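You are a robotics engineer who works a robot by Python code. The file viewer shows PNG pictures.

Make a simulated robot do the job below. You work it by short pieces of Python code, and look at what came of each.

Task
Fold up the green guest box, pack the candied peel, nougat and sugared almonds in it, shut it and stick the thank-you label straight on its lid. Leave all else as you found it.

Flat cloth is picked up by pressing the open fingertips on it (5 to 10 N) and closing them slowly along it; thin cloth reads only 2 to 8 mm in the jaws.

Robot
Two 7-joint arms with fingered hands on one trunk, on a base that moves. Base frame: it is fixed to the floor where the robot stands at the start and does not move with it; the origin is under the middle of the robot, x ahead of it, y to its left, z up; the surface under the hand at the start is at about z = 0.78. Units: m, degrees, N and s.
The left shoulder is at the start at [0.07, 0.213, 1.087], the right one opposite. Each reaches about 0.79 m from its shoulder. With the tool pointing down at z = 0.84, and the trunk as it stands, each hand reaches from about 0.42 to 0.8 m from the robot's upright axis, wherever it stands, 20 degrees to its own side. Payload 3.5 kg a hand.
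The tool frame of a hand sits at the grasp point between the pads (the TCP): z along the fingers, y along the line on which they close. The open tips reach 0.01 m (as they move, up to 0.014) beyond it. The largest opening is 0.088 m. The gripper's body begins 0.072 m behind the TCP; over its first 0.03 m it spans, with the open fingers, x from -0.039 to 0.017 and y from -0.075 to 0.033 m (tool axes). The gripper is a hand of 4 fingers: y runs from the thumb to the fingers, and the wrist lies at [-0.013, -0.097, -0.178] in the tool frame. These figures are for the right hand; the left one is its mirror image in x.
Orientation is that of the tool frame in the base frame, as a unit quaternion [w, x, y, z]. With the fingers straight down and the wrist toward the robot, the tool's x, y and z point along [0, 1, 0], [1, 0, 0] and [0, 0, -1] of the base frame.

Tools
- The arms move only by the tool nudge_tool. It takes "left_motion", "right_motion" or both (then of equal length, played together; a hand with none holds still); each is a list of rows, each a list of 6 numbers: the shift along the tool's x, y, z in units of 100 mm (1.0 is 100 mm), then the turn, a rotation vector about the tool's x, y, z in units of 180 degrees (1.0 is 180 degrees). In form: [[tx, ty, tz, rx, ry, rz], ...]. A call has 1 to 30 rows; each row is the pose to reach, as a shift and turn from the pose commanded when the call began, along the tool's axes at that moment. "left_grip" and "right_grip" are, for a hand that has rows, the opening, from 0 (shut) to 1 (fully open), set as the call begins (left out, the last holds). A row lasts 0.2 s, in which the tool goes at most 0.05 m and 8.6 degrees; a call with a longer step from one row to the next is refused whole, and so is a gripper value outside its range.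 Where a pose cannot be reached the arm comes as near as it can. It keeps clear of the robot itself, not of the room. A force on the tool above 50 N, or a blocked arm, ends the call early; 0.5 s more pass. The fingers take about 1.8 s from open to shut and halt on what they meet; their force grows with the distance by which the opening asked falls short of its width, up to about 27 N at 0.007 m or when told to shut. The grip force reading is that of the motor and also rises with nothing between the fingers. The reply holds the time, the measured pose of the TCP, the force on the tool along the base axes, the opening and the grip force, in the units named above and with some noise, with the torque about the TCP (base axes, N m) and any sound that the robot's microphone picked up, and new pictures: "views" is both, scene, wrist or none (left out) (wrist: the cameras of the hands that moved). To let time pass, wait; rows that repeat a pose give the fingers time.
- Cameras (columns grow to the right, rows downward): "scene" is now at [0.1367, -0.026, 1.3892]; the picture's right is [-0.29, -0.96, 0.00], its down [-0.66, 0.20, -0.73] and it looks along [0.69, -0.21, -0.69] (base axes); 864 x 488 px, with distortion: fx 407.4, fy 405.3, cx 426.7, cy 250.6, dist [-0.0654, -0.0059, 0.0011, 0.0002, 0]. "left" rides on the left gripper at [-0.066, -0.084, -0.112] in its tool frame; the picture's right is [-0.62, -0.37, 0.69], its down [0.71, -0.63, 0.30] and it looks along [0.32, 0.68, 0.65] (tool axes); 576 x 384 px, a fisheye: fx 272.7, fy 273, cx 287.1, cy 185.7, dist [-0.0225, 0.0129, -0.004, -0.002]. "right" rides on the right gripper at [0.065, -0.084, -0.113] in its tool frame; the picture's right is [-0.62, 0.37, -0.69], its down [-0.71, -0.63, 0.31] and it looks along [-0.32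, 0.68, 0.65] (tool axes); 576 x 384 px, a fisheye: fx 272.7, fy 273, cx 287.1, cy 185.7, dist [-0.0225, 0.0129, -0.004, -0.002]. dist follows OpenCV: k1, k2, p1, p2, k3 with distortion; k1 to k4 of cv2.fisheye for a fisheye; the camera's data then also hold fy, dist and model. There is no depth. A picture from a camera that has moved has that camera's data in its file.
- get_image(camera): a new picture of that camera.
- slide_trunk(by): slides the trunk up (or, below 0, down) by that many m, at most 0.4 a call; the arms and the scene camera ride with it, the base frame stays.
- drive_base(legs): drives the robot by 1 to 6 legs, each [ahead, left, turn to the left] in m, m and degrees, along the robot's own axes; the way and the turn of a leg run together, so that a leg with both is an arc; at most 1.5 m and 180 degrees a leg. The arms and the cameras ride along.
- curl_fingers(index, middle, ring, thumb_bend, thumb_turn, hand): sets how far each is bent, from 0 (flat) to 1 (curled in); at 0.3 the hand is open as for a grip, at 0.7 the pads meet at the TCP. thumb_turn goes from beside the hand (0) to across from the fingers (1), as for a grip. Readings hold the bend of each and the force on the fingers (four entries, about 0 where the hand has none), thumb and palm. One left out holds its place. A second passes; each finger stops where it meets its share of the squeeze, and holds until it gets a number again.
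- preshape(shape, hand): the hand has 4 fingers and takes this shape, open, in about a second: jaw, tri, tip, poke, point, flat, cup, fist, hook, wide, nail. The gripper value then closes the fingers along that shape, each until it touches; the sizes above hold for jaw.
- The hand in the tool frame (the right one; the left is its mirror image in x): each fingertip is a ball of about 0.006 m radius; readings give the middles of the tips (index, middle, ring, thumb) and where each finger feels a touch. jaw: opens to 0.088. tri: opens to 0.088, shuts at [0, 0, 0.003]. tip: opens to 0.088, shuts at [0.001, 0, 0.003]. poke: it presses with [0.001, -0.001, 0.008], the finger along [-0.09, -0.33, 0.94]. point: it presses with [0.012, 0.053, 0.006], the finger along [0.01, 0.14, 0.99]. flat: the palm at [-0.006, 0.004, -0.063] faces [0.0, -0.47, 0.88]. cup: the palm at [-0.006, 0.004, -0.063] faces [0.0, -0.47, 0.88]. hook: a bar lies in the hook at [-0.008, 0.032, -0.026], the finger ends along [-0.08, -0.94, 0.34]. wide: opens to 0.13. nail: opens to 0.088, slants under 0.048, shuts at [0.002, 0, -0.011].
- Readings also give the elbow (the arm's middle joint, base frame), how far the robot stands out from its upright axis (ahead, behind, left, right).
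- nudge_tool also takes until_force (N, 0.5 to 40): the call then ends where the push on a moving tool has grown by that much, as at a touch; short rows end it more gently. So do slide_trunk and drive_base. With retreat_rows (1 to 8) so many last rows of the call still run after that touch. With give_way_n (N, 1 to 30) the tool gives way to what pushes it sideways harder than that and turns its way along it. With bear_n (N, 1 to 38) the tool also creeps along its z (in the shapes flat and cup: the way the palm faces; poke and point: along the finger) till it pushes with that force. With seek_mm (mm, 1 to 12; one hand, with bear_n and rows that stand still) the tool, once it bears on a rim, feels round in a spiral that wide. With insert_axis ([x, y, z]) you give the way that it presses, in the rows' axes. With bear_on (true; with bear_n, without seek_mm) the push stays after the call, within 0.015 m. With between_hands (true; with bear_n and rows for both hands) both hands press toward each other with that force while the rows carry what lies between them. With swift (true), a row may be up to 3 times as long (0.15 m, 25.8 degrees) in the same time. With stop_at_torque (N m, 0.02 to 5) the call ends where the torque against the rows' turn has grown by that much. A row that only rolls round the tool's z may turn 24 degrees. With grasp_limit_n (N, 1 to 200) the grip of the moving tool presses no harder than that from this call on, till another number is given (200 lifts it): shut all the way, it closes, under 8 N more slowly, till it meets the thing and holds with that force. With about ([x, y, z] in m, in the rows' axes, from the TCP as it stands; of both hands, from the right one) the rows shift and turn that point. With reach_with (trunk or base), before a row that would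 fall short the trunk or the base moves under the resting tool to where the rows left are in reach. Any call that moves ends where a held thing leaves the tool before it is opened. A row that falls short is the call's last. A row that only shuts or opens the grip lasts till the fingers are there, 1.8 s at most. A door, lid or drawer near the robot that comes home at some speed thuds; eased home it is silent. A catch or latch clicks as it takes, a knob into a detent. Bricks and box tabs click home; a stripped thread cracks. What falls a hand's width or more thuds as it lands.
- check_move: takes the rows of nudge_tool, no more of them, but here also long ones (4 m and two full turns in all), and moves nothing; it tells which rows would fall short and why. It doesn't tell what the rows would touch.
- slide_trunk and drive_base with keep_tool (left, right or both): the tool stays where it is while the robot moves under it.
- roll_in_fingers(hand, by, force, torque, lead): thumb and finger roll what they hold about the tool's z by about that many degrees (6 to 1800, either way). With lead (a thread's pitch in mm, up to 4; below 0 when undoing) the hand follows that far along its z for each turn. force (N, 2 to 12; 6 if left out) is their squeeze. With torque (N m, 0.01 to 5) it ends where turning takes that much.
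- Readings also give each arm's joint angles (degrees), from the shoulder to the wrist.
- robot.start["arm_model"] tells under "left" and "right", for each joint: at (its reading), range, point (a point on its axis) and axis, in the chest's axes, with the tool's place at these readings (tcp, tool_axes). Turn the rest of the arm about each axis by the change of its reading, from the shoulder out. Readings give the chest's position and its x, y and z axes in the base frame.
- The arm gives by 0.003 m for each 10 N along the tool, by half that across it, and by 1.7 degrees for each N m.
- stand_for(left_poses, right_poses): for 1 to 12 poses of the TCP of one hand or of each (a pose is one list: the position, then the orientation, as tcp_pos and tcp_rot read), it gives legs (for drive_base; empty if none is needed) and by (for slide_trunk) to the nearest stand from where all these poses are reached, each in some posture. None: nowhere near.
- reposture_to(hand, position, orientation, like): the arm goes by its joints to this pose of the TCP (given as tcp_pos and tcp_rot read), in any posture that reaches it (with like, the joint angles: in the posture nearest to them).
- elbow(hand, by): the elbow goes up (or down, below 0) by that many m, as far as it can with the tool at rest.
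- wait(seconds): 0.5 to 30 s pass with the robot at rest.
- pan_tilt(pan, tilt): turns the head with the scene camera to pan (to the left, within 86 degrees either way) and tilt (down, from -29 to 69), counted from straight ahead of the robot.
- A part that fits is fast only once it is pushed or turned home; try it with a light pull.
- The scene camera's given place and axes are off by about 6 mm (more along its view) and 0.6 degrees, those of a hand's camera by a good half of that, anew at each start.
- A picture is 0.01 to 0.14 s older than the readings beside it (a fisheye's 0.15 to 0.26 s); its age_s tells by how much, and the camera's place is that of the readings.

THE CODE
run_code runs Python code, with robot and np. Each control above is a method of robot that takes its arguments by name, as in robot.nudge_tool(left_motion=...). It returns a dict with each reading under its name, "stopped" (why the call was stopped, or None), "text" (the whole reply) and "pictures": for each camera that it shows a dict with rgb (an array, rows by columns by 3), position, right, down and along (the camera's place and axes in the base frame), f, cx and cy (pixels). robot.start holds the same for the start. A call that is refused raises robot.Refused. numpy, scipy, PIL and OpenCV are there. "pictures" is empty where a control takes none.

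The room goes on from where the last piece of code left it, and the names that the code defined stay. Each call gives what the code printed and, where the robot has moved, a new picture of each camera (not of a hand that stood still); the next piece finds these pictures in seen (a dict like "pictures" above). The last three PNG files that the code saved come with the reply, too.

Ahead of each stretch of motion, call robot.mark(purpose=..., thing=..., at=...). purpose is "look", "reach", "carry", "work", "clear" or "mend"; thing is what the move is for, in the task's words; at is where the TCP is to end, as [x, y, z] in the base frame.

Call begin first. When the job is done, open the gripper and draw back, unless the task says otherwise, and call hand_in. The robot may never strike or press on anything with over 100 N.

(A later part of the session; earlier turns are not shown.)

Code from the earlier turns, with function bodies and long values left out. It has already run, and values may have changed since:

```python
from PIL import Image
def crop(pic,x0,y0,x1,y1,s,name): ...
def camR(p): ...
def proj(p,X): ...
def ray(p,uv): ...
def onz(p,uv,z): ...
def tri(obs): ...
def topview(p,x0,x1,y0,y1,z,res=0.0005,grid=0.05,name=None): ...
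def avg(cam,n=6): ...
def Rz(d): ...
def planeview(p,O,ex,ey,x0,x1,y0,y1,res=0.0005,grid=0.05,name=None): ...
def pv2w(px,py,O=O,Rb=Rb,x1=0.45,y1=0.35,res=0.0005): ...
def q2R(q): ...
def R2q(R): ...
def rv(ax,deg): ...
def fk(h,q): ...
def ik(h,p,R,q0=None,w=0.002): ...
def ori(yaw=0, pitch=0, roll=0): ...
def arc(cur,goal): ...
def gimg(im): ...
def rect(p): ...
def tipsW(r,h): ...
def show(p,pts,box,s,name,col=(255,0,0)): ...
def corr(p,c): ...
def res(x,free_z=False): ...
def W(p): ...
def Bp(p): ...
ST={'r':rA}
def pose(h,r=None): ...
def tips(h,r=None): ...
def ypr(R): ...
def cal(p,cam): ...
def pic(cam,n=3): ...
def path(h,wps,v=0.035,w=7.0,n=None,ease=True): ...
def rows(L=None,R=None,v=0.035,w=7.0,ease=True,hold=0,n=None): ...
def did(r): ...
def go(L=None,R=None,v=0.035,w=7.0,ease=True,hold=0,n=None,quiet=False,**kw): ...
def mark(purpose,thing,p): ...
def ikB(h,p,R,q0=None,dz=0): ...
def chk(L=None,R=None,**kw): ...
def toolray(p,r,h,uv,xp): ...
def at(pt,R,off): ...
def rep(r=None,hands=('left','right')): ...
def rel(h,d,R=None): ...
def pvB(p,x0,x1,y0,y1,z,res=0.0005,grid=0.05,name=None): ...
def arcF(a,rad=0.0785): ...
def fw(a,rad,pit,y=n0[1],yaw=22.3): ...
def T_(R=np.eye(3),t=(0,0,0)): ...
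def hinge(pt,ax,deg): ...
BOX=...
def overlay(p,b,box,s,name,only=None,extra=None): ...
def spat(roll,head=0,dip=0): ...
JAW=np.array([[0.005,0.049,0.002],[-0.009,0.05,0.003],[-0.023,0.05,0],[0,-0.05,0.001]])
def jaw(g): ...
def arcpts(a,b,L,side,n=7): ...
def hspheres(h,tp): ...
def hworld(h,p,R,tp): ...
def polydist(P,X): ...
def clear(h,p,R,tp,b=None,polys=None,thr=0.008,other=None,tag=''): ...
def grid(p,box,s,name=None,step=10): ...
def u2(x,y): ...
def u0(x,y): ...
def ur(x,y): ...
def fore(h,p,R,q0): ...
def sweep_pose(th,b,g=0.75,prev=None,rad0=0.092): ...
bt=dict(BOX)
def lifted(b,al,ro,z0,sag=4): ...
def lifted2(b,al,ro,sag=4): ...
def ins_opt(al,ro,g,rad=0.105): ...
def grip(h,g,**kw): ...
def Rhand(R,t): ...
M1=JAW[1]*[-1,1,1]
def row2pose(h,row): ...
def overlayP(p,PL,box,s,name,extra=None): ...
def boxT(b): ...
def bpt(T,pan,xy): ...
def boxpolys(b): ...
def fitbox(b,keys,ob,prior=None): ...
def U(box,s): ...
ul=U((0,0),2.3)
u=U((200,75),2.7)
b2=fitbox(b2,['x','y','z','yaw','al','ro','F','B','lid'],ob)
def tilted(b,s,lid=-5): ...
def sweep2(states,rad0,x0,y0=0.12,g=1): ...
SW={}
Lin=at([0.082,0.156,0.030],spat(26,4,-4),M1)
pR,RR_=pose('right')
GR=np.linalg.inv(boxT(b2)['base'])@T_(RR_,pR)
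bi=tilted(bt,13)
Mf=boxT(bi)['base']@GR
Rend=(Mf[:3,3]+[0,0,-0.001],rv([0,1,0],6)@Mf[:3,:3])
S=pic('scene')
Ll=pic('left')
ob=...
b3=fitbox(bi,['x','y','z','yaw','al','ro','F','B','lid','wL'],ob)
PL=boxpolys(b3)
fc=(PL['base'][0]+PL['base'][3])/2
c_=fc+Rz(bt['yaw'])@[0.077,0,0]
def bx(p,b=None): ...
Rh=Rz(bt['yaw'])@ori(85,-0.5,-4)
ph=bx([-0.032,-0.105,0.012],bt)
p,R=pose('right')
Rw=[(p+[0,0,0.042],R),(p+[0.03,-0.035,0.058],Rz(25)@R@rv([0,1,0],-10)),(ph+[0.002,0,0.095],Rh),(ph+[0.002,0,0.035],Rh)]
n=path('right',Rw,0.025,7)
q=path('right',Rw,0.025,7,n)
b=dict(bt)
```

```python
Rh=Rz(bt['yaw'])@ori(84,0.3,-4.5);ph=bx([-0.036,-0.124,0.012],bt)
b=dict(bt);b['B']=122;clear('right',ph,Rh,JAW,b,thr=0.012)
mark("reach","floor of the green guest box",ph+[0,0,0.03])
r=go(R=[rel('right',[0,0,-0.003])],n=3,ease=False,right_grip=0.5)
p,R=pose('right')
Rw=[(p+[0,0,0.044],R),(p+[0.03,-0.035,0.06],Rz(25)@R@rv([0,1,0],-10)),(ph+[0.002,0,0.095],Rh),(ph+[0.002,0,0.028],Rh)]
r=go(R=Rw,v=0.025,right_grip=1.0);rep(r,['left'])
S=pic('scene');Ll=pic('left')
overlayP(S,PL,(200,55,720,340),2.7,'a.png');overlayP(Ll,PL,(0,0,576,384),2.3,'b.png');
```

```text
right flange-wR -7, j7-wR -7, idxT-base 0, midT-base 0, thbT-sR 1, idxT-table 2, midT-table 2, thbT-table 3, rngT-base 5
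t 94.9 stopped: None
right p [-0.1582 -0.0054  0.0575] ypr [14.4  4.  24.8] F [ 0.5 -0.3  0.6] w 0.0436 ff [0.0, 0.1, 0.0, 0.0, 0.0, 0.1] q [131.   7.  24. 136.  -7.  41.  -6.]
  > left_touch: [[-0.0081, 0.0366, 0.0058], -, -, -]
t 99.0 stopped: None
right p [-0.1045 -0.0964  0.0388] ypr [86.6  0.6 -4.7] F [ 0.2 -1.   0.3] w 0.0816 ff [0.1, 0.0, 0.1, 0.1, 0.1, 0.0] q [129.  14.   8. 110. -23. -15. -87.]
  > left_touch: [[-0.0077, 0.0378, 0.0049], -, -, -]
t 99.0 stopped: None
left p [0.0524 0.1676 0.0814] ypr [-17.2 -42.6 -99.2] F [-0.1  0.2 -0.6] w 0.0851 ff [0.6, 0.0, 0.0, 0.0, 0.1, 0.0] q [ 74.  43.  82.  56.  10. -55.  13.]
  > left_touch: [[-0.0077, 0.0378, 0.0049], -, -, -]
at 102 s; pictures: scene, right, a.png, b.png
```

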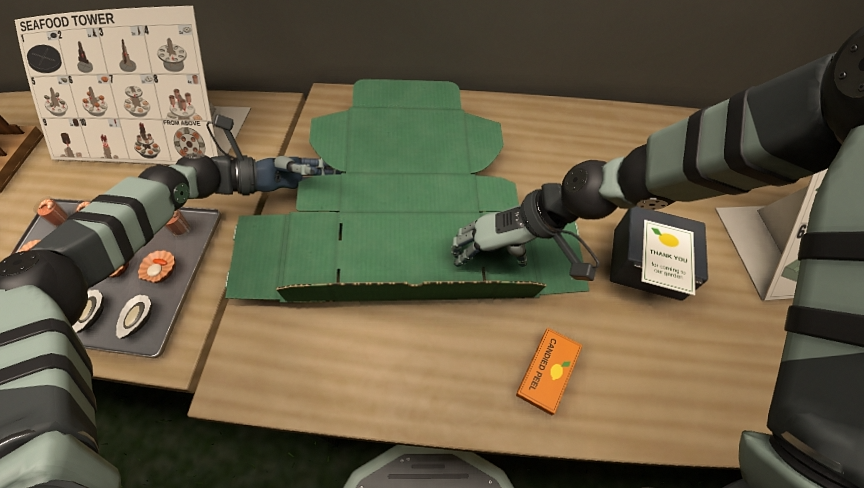

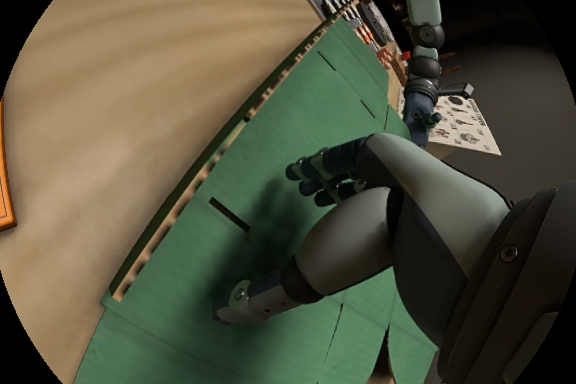

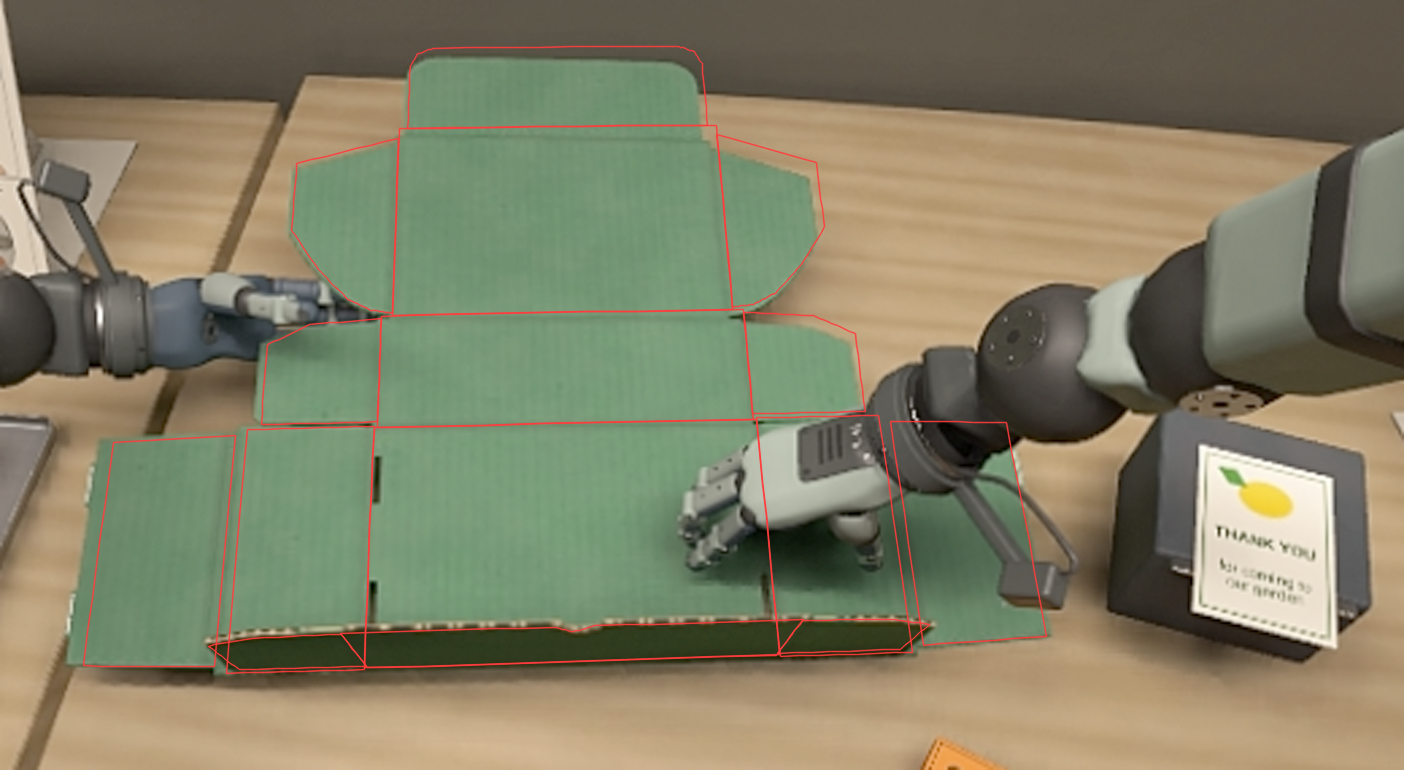

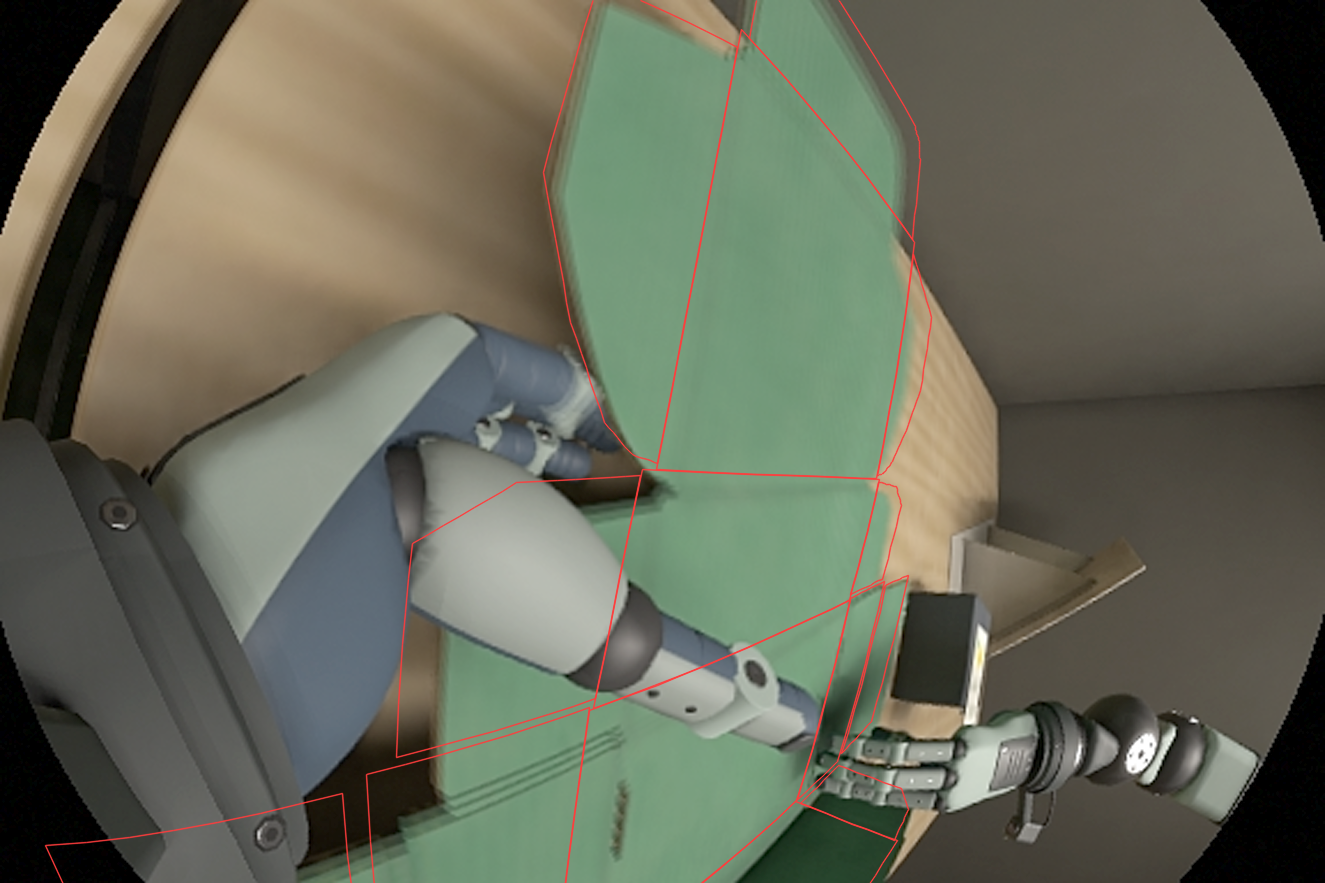

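```python
ps=[robot.get_image(camera='left') for i in range(3)]
print([ (q.get('time_s'),q.get('left_fingertips'),q.get('left_bend')) for q in ps]);print(ST['r']['left_fingertips'],ST['r']['left_bend'])
Image.fromarray(np.hstack([grid(q['pictures']['left'],(170,110,370,384),2.5) for q in ps])).save('a.png')
S=pic('scene',1);overlayP(S,PL,(200,55,720,340),2.7,'b.png');
```

```text
[(None, None, None), (None, None, None), (None, None, None)]
[[-0.0046, 0.0414, 0.0041], [0.0098, 0.0501, 0.0026], [0.0236, 0.0499, 0.0001], [0.0, -0.0497, 0.0018]] [0.37, 0.3, 0.3, 0.3, 0.97]
at 106 s; pictures: a.png, b.png
```

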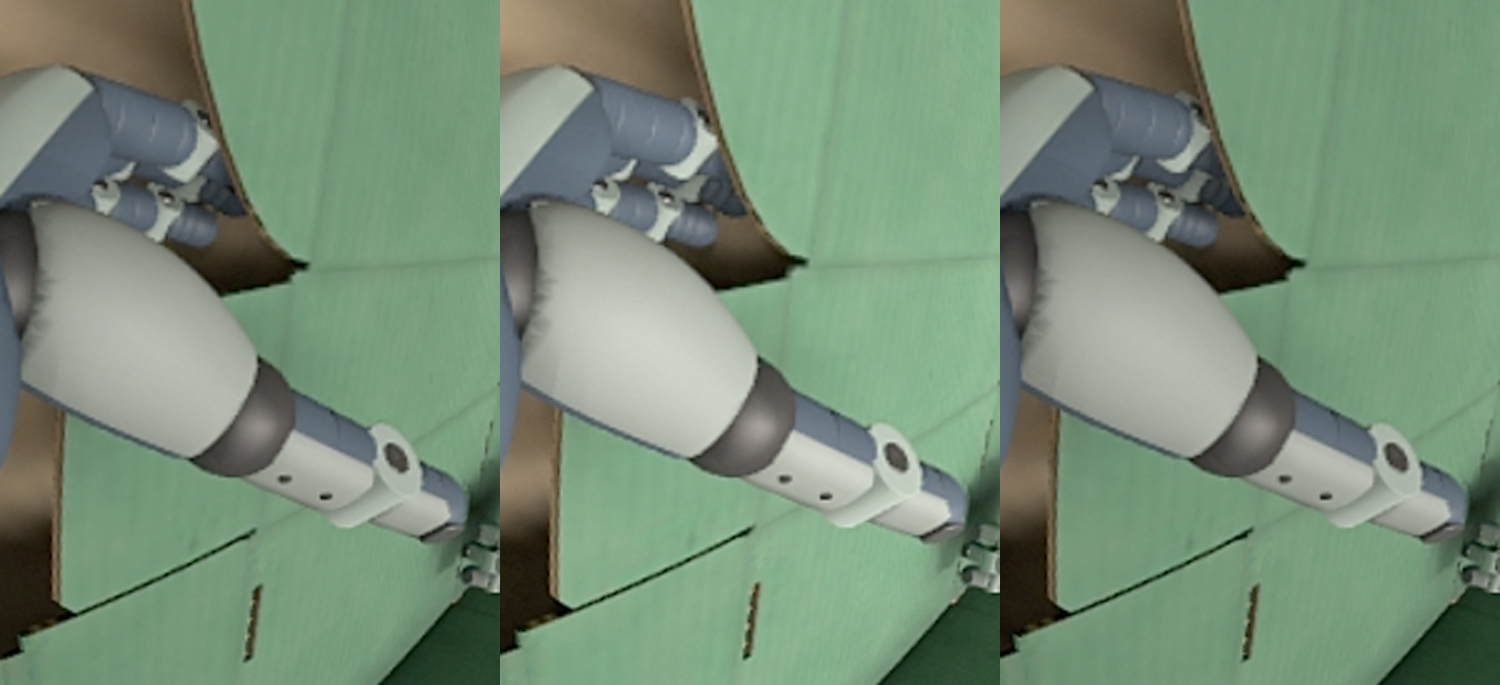

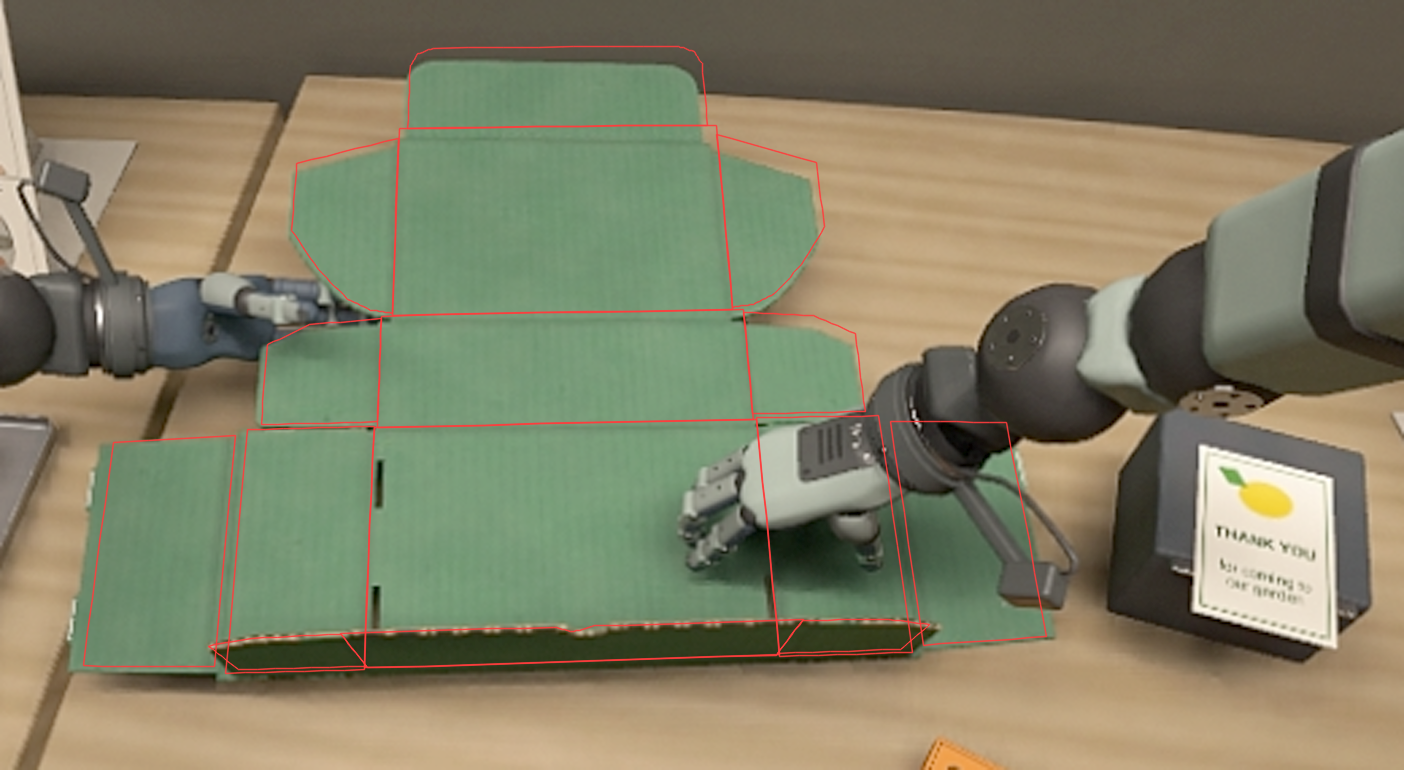

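```python
bt['x']=-0.077
def sweepset(bt,lst,g):
    out={}
    for th,rad,ro in lst:
        b=dict(bt);b['B']=th
        v,(p,R),c=sweep2([b],rad,[rad*100,11.8,ro,-5,-15,8],y0=0.117,g=g);q,e,Fa=fore('left',p,R,np.array([85,38,50,55,-30,-45,40]));out[th]=(p,R)
        print(th,v.round(1),round(c,1),q,e,'wrist',(p+R@[0.013,-0.097,-0.178]).round(3));clear('left',p,R,jaw(g),b,thr=0.005,tag='    ')
    return out
SW=sweepset(bt,((42,0.078,40),),0.8)
ph=bx([-0.036,-0.124,0.012],bt)
mark("work","back wall of the green guest box",SW[42][0])
r=go(L=[SW[42]],R=[(ph+[0,0,-0.0065],Rh)],n=12,left_grip=0.8,hold=1)
print(r['left_fingertips'],r['right_fingertips'])
S=pic('scene',1);Ll=pic('left',1);b=dict(bt);b['B']=42;PL=boxpolys(b)
overlayP(S,PL,(200,0,720,340),2.7,'a.png');overlayP(Ll,PL,(0,0,576,384),2.3,'b.png');
```

```text
42 [  7.9  11.7  45.8 -10.7 -13.1   9.1] 0.5 [ 86.  38.  49.  52. -28. -58.  43.] 0.0 wrist [0.017 0.357 0.138]
     left idxT-wL 0, idxT-lid 1, midT-B 2, midT-eBL 2, midT-wL 2, rngT-eBL 3, midT-lid 4, rngT-B 5
t 109.7 stopped: None
left p [0.0383 0.1627 0.0838] ypr [-18.2 -45.1 -92.2] F [-0.5  1.8 -4.2] w 0.0709 ff [3.8, 0.1, 0.1, 0.0, 0.0, 0.0] q [ 81.  42.  74.  56.  14. -58.  10.]
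right p [-0.103  -0.097   0.0124] ypr [86.4  1.7 -4.8] F [ 2.5 -3.7 13.3] w 0.0821 ff [0.0, 13.1, 0.0, 0.0, 0.0, 0.1] q [124.  15.   8. 109. -25. -12. -90.]
  > left_touch: [[-0.0061, 0.0373, 0.0038], -, -, -]
  > right_touch: [-, [-0.0057, 0.054, 0.0098], -, -]
[[-0.0042, 0.0411, 0.0034], [0.0088, 0.0412, 0.0035], [0.0226, 0.0416, -0.0008], [-0.0001, -0.0418, 0.0027]] [[0.0049, 0.0481, 0.0027], [-0.0101, 0.0518, 0.0033], [-0.0231, 0.0498, -0.0003], [0.0002, -0.0506, 0.001]]
at 110 s; pictures: scene, right, left, a.png, b.png
```

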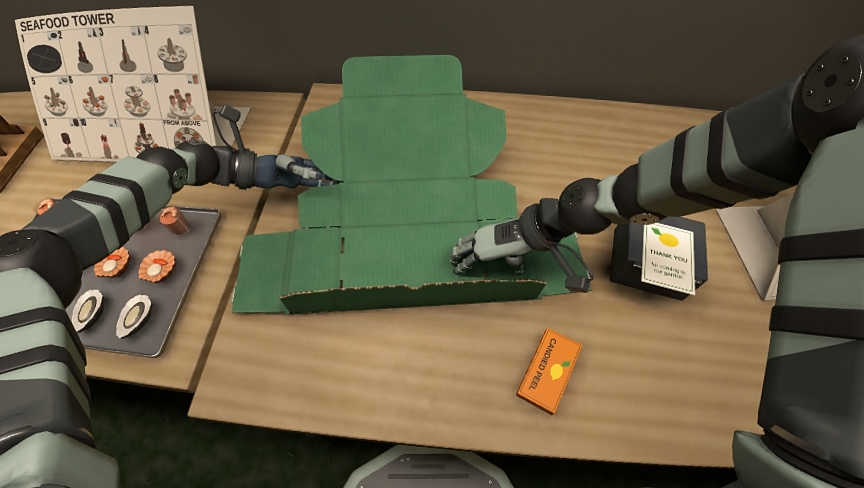

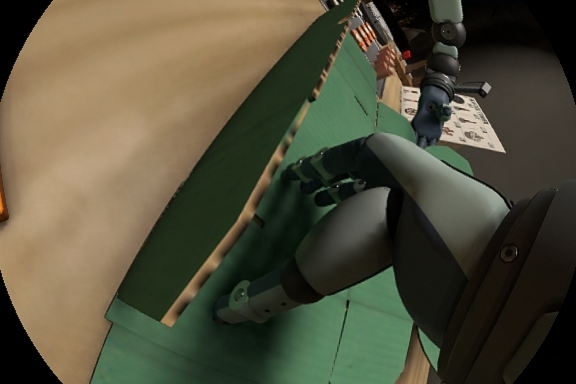

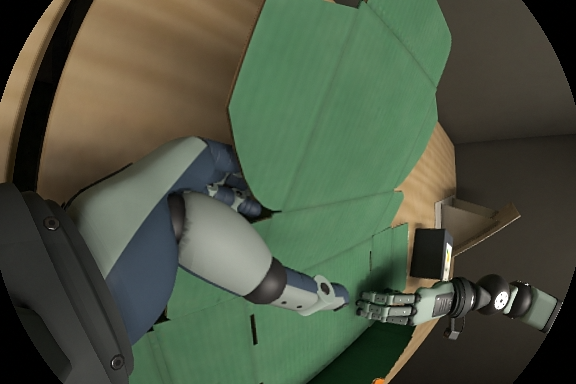

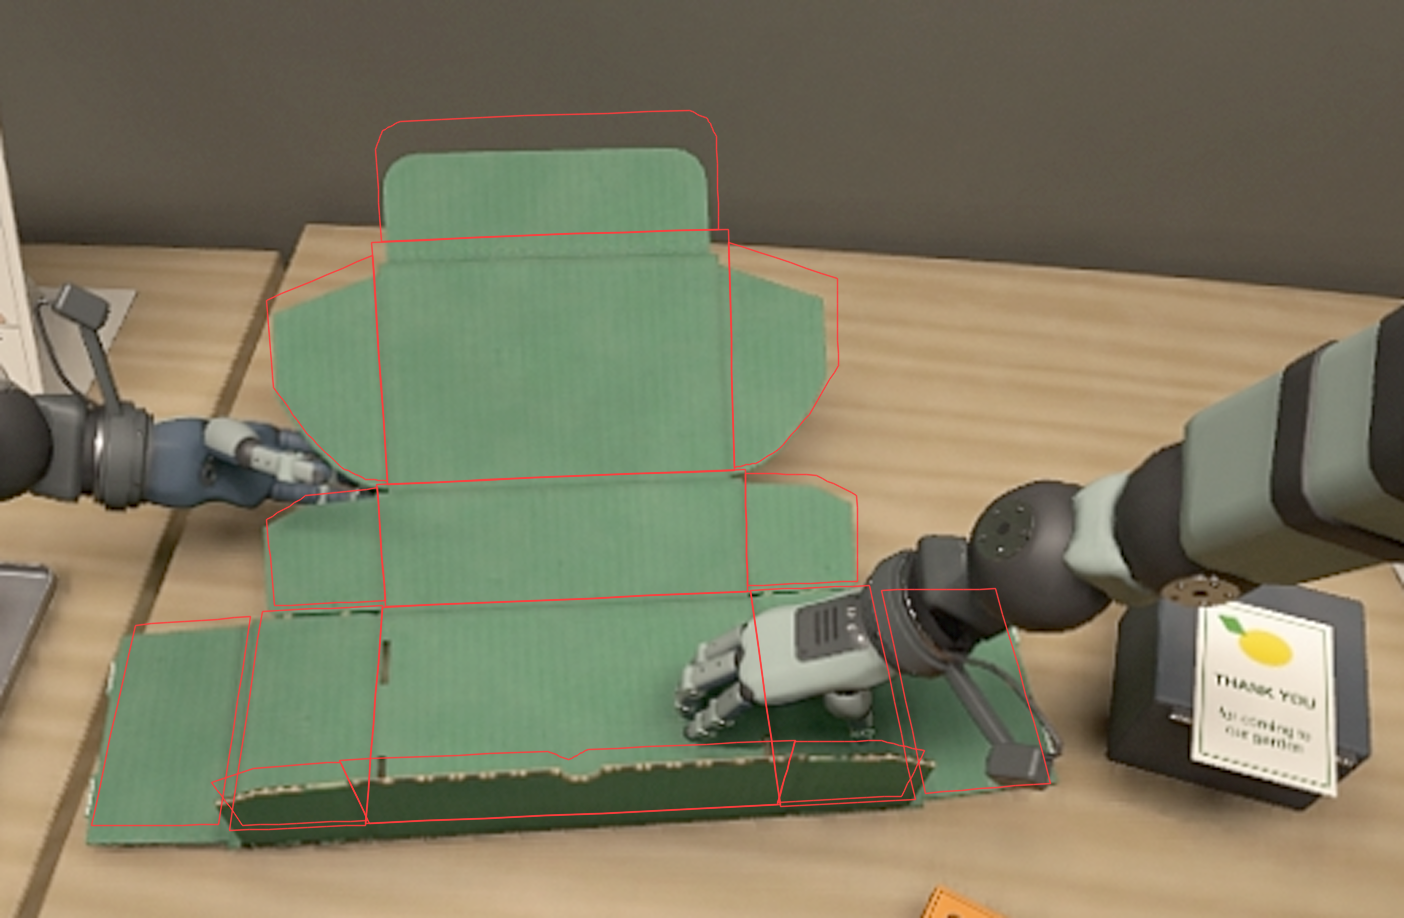

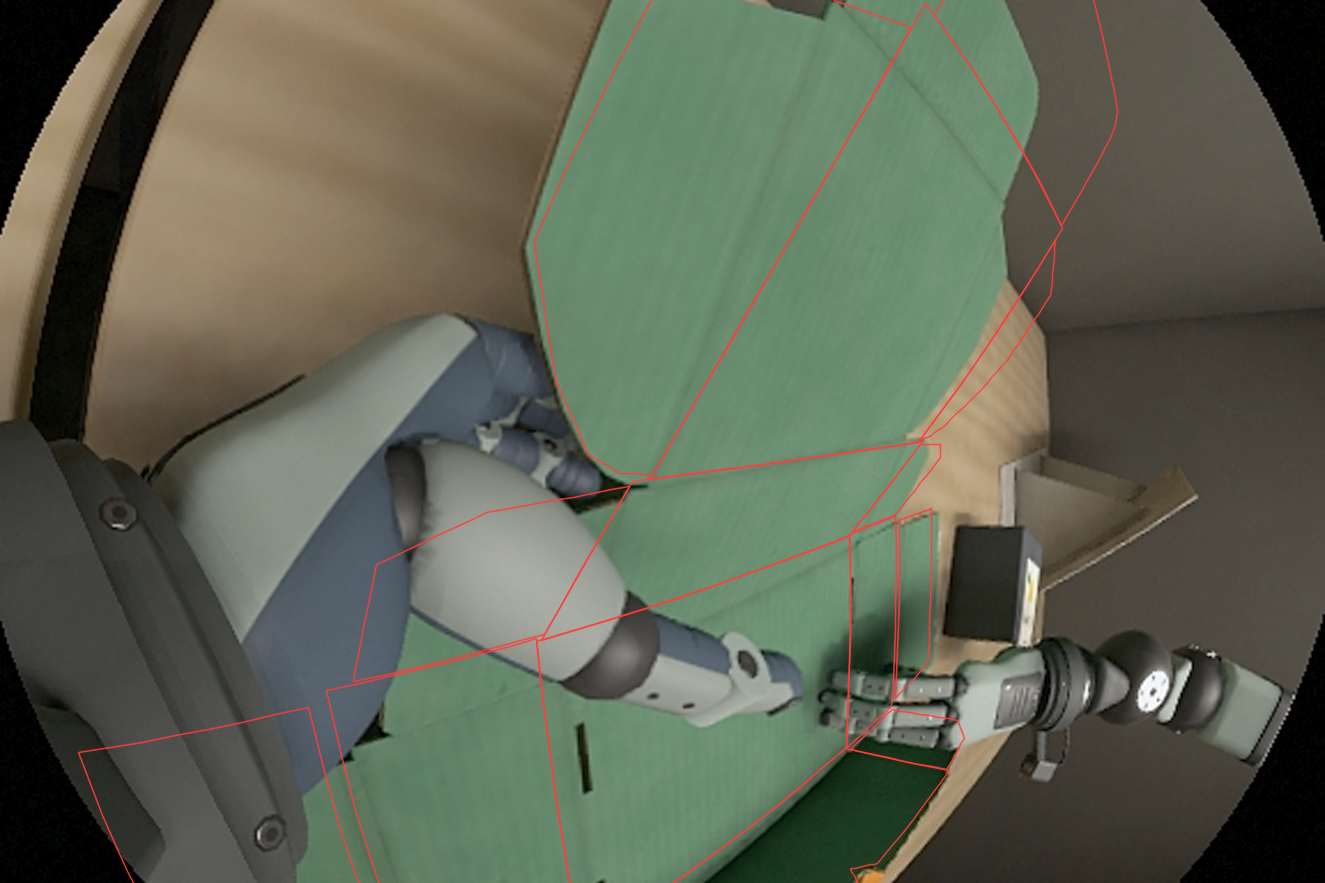

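```python
u=U((200,0),2.7)
ob=[(S,'iL',(.0715,.282),u(118,634)),(S,'iL',(-.0715,.282),u(87,843)),(S,'wL',(.274,.179),u(273,315)),(S,'wL',(.22,.179),u(273,387)),(S,'eBL',(.137,.1905),u(263,529)),(S,'eBL',(.081,.1905),u(272,608)),(S,'eBR',(.137,-.1905),u(853,503)),(S,'wR',(.274,-.179),u(822,297)),(S,'wR',(.22,-.179),u(827,373)),(S,'lid',(.306,.105),u(388,263)),(S,'lid',(.306,-.105),u(711,254)),(S,'F',(-.1455,0),u(578,779)),(S,'base',(.041,.115),u(385,661)),(S,'iR',(-.0715,-.282),u(1056,784)),(S,'eFL',(-.137,.1905),u(217,803)),(S,'eFR',(-.137,-.1905),u(934,765)),
(Ll,'wL',(.22,.179),ul(525,250)),(Ll,'wL',(.158,.111),ul(645,487)),(Ll,'base',(.041,.115),ul(584,758)),(Ll,'lid',(.306,.111),ul(825,18))]
b4=fitbox(b,['x','y','z','yaw','al','ro','F','B','lid','wL'],ob);print(boxpolys(b4)['base'].round(4))
p,R=pose('right')
mark("work","hold the floor of the green guest box",p)
r=go(R=[(p+[0,0,-0.0045],R@rv([1,0,0],-0.5))],n=3,ease=False,hold=1);rep(r,['left']);print(r['right_fingertips'])
S=pic('scene',1);Ll=pic('left',1);b5=dict(b4);b5.update(al=0,ro=0,z=0,B=b4['B']-b4['al']+5);PL=boxpolys(b5)
overlayP(S,PL,(200,0,720,340),2.7,'a.png');overlayP(Ll,PL,(0,0,576,384),2.3,'b.png');
```

```text
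{'x': -0.086, 'y': 0.0251, 'z': 0.0046, 'yaw': 4.335, 'al': -1.4723, 'ro': 1.9029, 'F': 88.4454, 'B': 29.4388, 'lid': -0.193, 'wL': 5.8528} res [ 1.6  0.7  1.7  2.4  1.6  2.2  0.9  0.6  1.7  0.5  0.6  1.9  0.2  1.9  0.8  1.3  1.6  1.8  2.  10.9]
[[-0.1537 -0.1002  0.0006]
 [-0.0001 -0.0887  0.0046]
 [-0.0183  0.1505  0.0125]
 [-0.1718  0.139   0.0086]]
t 111.1 stopped: None
right p [-0.1035 -0.0938  0.0111] ypr [86.9  2.2 -5. ] F [ 0.6 -2.4 16.5] w 0.0824 ff [0.3, 14.3, 0.1, 0.0, 2.3, 0.1] q [123.  15.   8. 108. -25. -12. -90.]
  > left_touch: [[-0.0061, 0.0367, 0.0052], -, -, -]
  > right_touch: [-, [-0.005, 0.0532, 0.0084], -, [0.0016, -0.0508, 0.006]]
t 111.1 stopped: None
left p [0.0379 0.1628 0.084 ] ypr [-18.4 -45.  -92.3] F [ 0.3  2.  -3.9] w 0.0716 ff [3.2, 0.1, 0.1, 0.0, 0.1, 0.1] q [ 81.  42.  74.  56.  14. -58.  10.]
  > left_touch: [[-0.0061, 0.0367, 0.0052], -, -, -]
  > right_touch: [-, [-0.005, 0.0532, 0.0084], -, [0.0016, -0.0508, 0.006]]
[[0.0049, 0.0481, 0.0027], [-0.0082, 0.0501, 0.0034], [-0.0231, 0.0498, -0.0003], [-0.0005, -0.0511, 0.0022]]
at 111 s; pictures: scene, a.png, b.png
```

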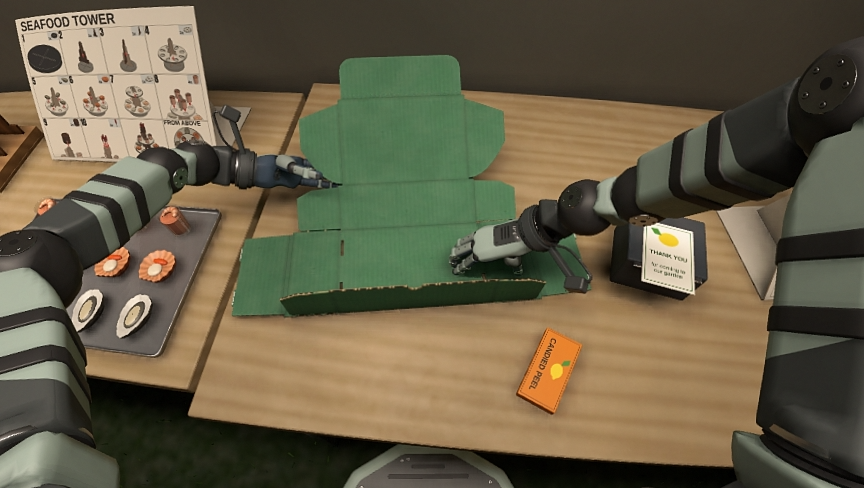

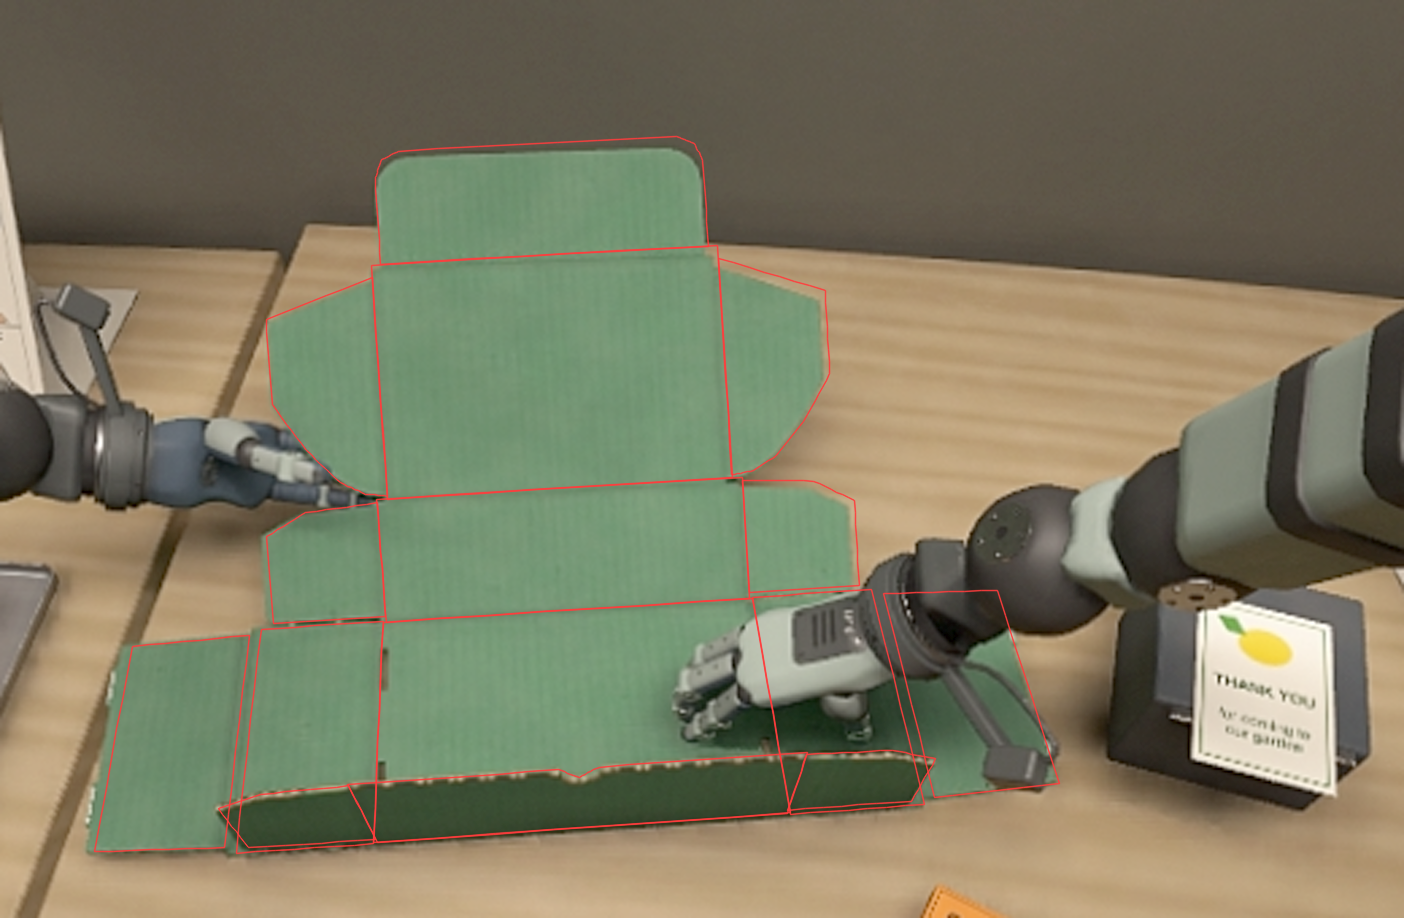

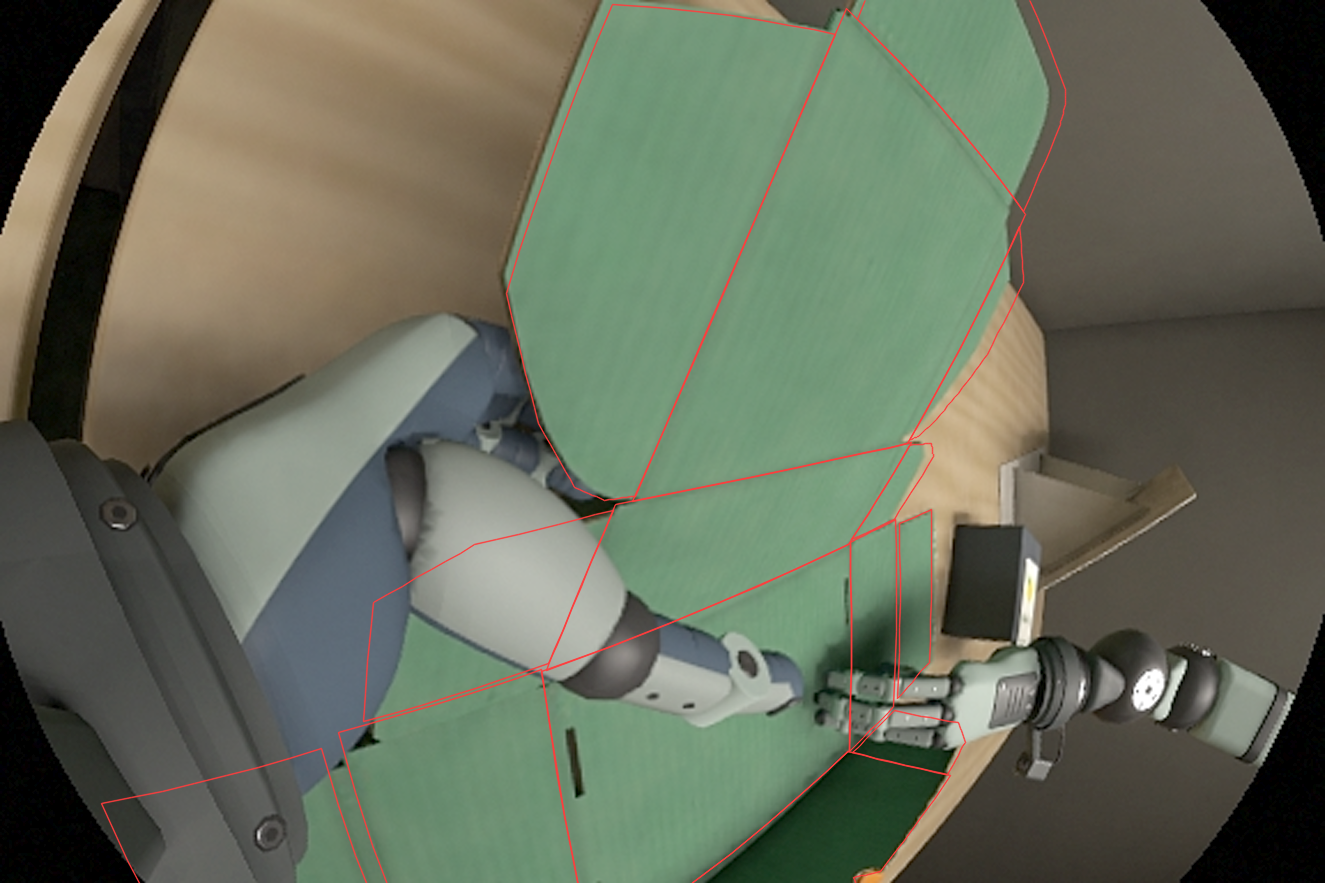

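```python
bt.update(x=-0.0865,y=0.026,yaw=4.3,F=89)
SW=sweepset(bt,((52,0.078,52),(70,0.074,68),(90,0.072,85),(108,0.072,99),(122,0.072,108)),0.8)
p,R=pose('right');cm=np.array([-0.004,0.05,0.009])
for dr in (0,-4,-7):
    Rn=R@rv([0,1,0],dr);pn=p+R@cm-Rn@cm;b=dict(bt);b['B']=121
    clear('right',pn,Rn,JAW,b,thr=0.012,tag=str(dr),other=('left',*SW[122],jaw(0.8)))
```

```text
52 [  7.8  11.7  52.1  -8.4 -17.5   8.1] 0.0 [ 85.  42.  49.  59. -34. -56.  39.] 0.0 wrist [-0.009  0.365  0.128]
     left idxT-wL 0, midT-B 1, midT-eBL 1, idxT-lid 1, midT-wL 1, rngT-eBL 2, midT-lid 3, rngT-B 3
70 [  7.4  11.7  68.7  -6.9 -22.2   7.7] 0.1 [ 83.  45.  48.  64. -45. -53.  27.] 0.0 wrist [-0.033  0.37   0.112]
     left idxT-wL 0, midT-B 0, midT-eBL 0, rngT-eBL 1, idxT-lid 2, rngT-B 2, midT-wL 3, midT-lid 3, idxT-B 4
90 [  7.2  11.7  85.9  -7.9 -23.4   7.5] 0.1 [ 86.  48.  41.  72. -51. -47.  10.] 0.0 wrist [-0.064  0.369  0.104]
     left midT-B 0, midT-eBL 0, idxT-wL 1, rngT-eBL 1, rngT-B 1, idxT-lid 2, idxT-B 3, midT-lid 4, midT-wL 5
108 [  7.2  11.7 100.   -7.3 -25.1   7.8] 0.1 [ 84.  49.  38.  75. -57. -45.  -4.] 0.0 wrist [-0.085  0.369  0.089]
     left rngT-eBL 0, midT-B 0, midT-eBL 0, rngT-B 1, idxT-wL 2, idxT-lid 3, idxT-B 4, midT-lid 5, midT-wL 5
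122 [  7.2  11.7 108.5  -8.6 -24.2   9.1] 0.1 [ 85.  50.  35.  80. -58. -41. -16.] 0.0 wrist [-0.107  0.366  0.079]
     left rngT-eBL 0, rngT-B 1, midT-B 2, midT-eBL 2, idxT-wL 4
0 right flange-wR -10, j7-wR -8, thbT-sR -2, thbT-table 0, idxT-base 1, midT-base 1, idxT-table 3, midT-table 3, rngT-base 5
-4 right flange-wR -2, thbT-sR -2, j7-wR -0, thbT-table 0, idxT-base 0, midT-base 2, idxT-table 2, midT-table 4, rngT-base 7
-7 right thbT-sR -2, thbT-table -0, idxT-base -0, midT-base 2, idxT-table 2, flange-wR 4, midT-table 4, j7-wR 6, rngT-base 8
at 111 s; pictures: none, as the robot has not moved
```

```python
Rn=R@rv([0,1,0],-5);pn=p+R@cm-Rn@cm+[0,0,-0.003]
c=chk(L=[SW[k] for k in (52,70,90,108,122)],v=0.008,w=5)
mark("work","back wall of the green guest box",SW[90][0])
r=go(L=[SW[k] for k in (52,70,90)],R=[(pn,Rn),(pn,Rn)],v=0.007,w=4) if False else None
n=14;ql=path('left',[SW[k] for k in (52,70,90)],0.007,4,n);qr=path('right',[(pn,Rn)],0.007,4,3,ease=False);qr=qr+[qr[-1]]*(n-3)
r=did(robot.nudge_tool(left_motion=ql,right_motion=qr));rep(r)
S=pic('scene',1);Ll=pic('left',1);b=dict(bt);b['B']=90;PL=boxpolys(b)
overlayP(S,PL,(200,0,720,340),2.7,'a.png');overlayP(Ll,PL,(0,0,576,384),2.3,'b.png');
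```

```text
every row is in reach
t 114.4 stopped: None
left p [-0.047   0.1666  0.091 ] ypr [-23.6  -6.7 -84.5] F [2.6 0.  1.8] w 0.0706 ff [2.6, 0.0, 0.0, 0.1, 0.0, 0.0] q [ 69.  57.  82.  79.  -5. -54. -20.]
right p [-0.1065 -0.0921  0.0096] ypr [ 87.8   1.3 -10. ] F [ 0.1 -1.5 21.2] w 0.0772 ff [0.1, 11.4, 0.1, 0.0, 10.5, 0.0] q [124.  14.   8. 112. -25.  -6. -95.]
  > left_touch: [[-0.0047, 0.0375, 0.0048], -, -, -]
  > right_touch: [-, [-0.0057, 0.0529, 0.0083], -, [0.0018, -0.0557, 0.005]]
at 116 s; pictures: scene, right, left, a.png, b.png
```

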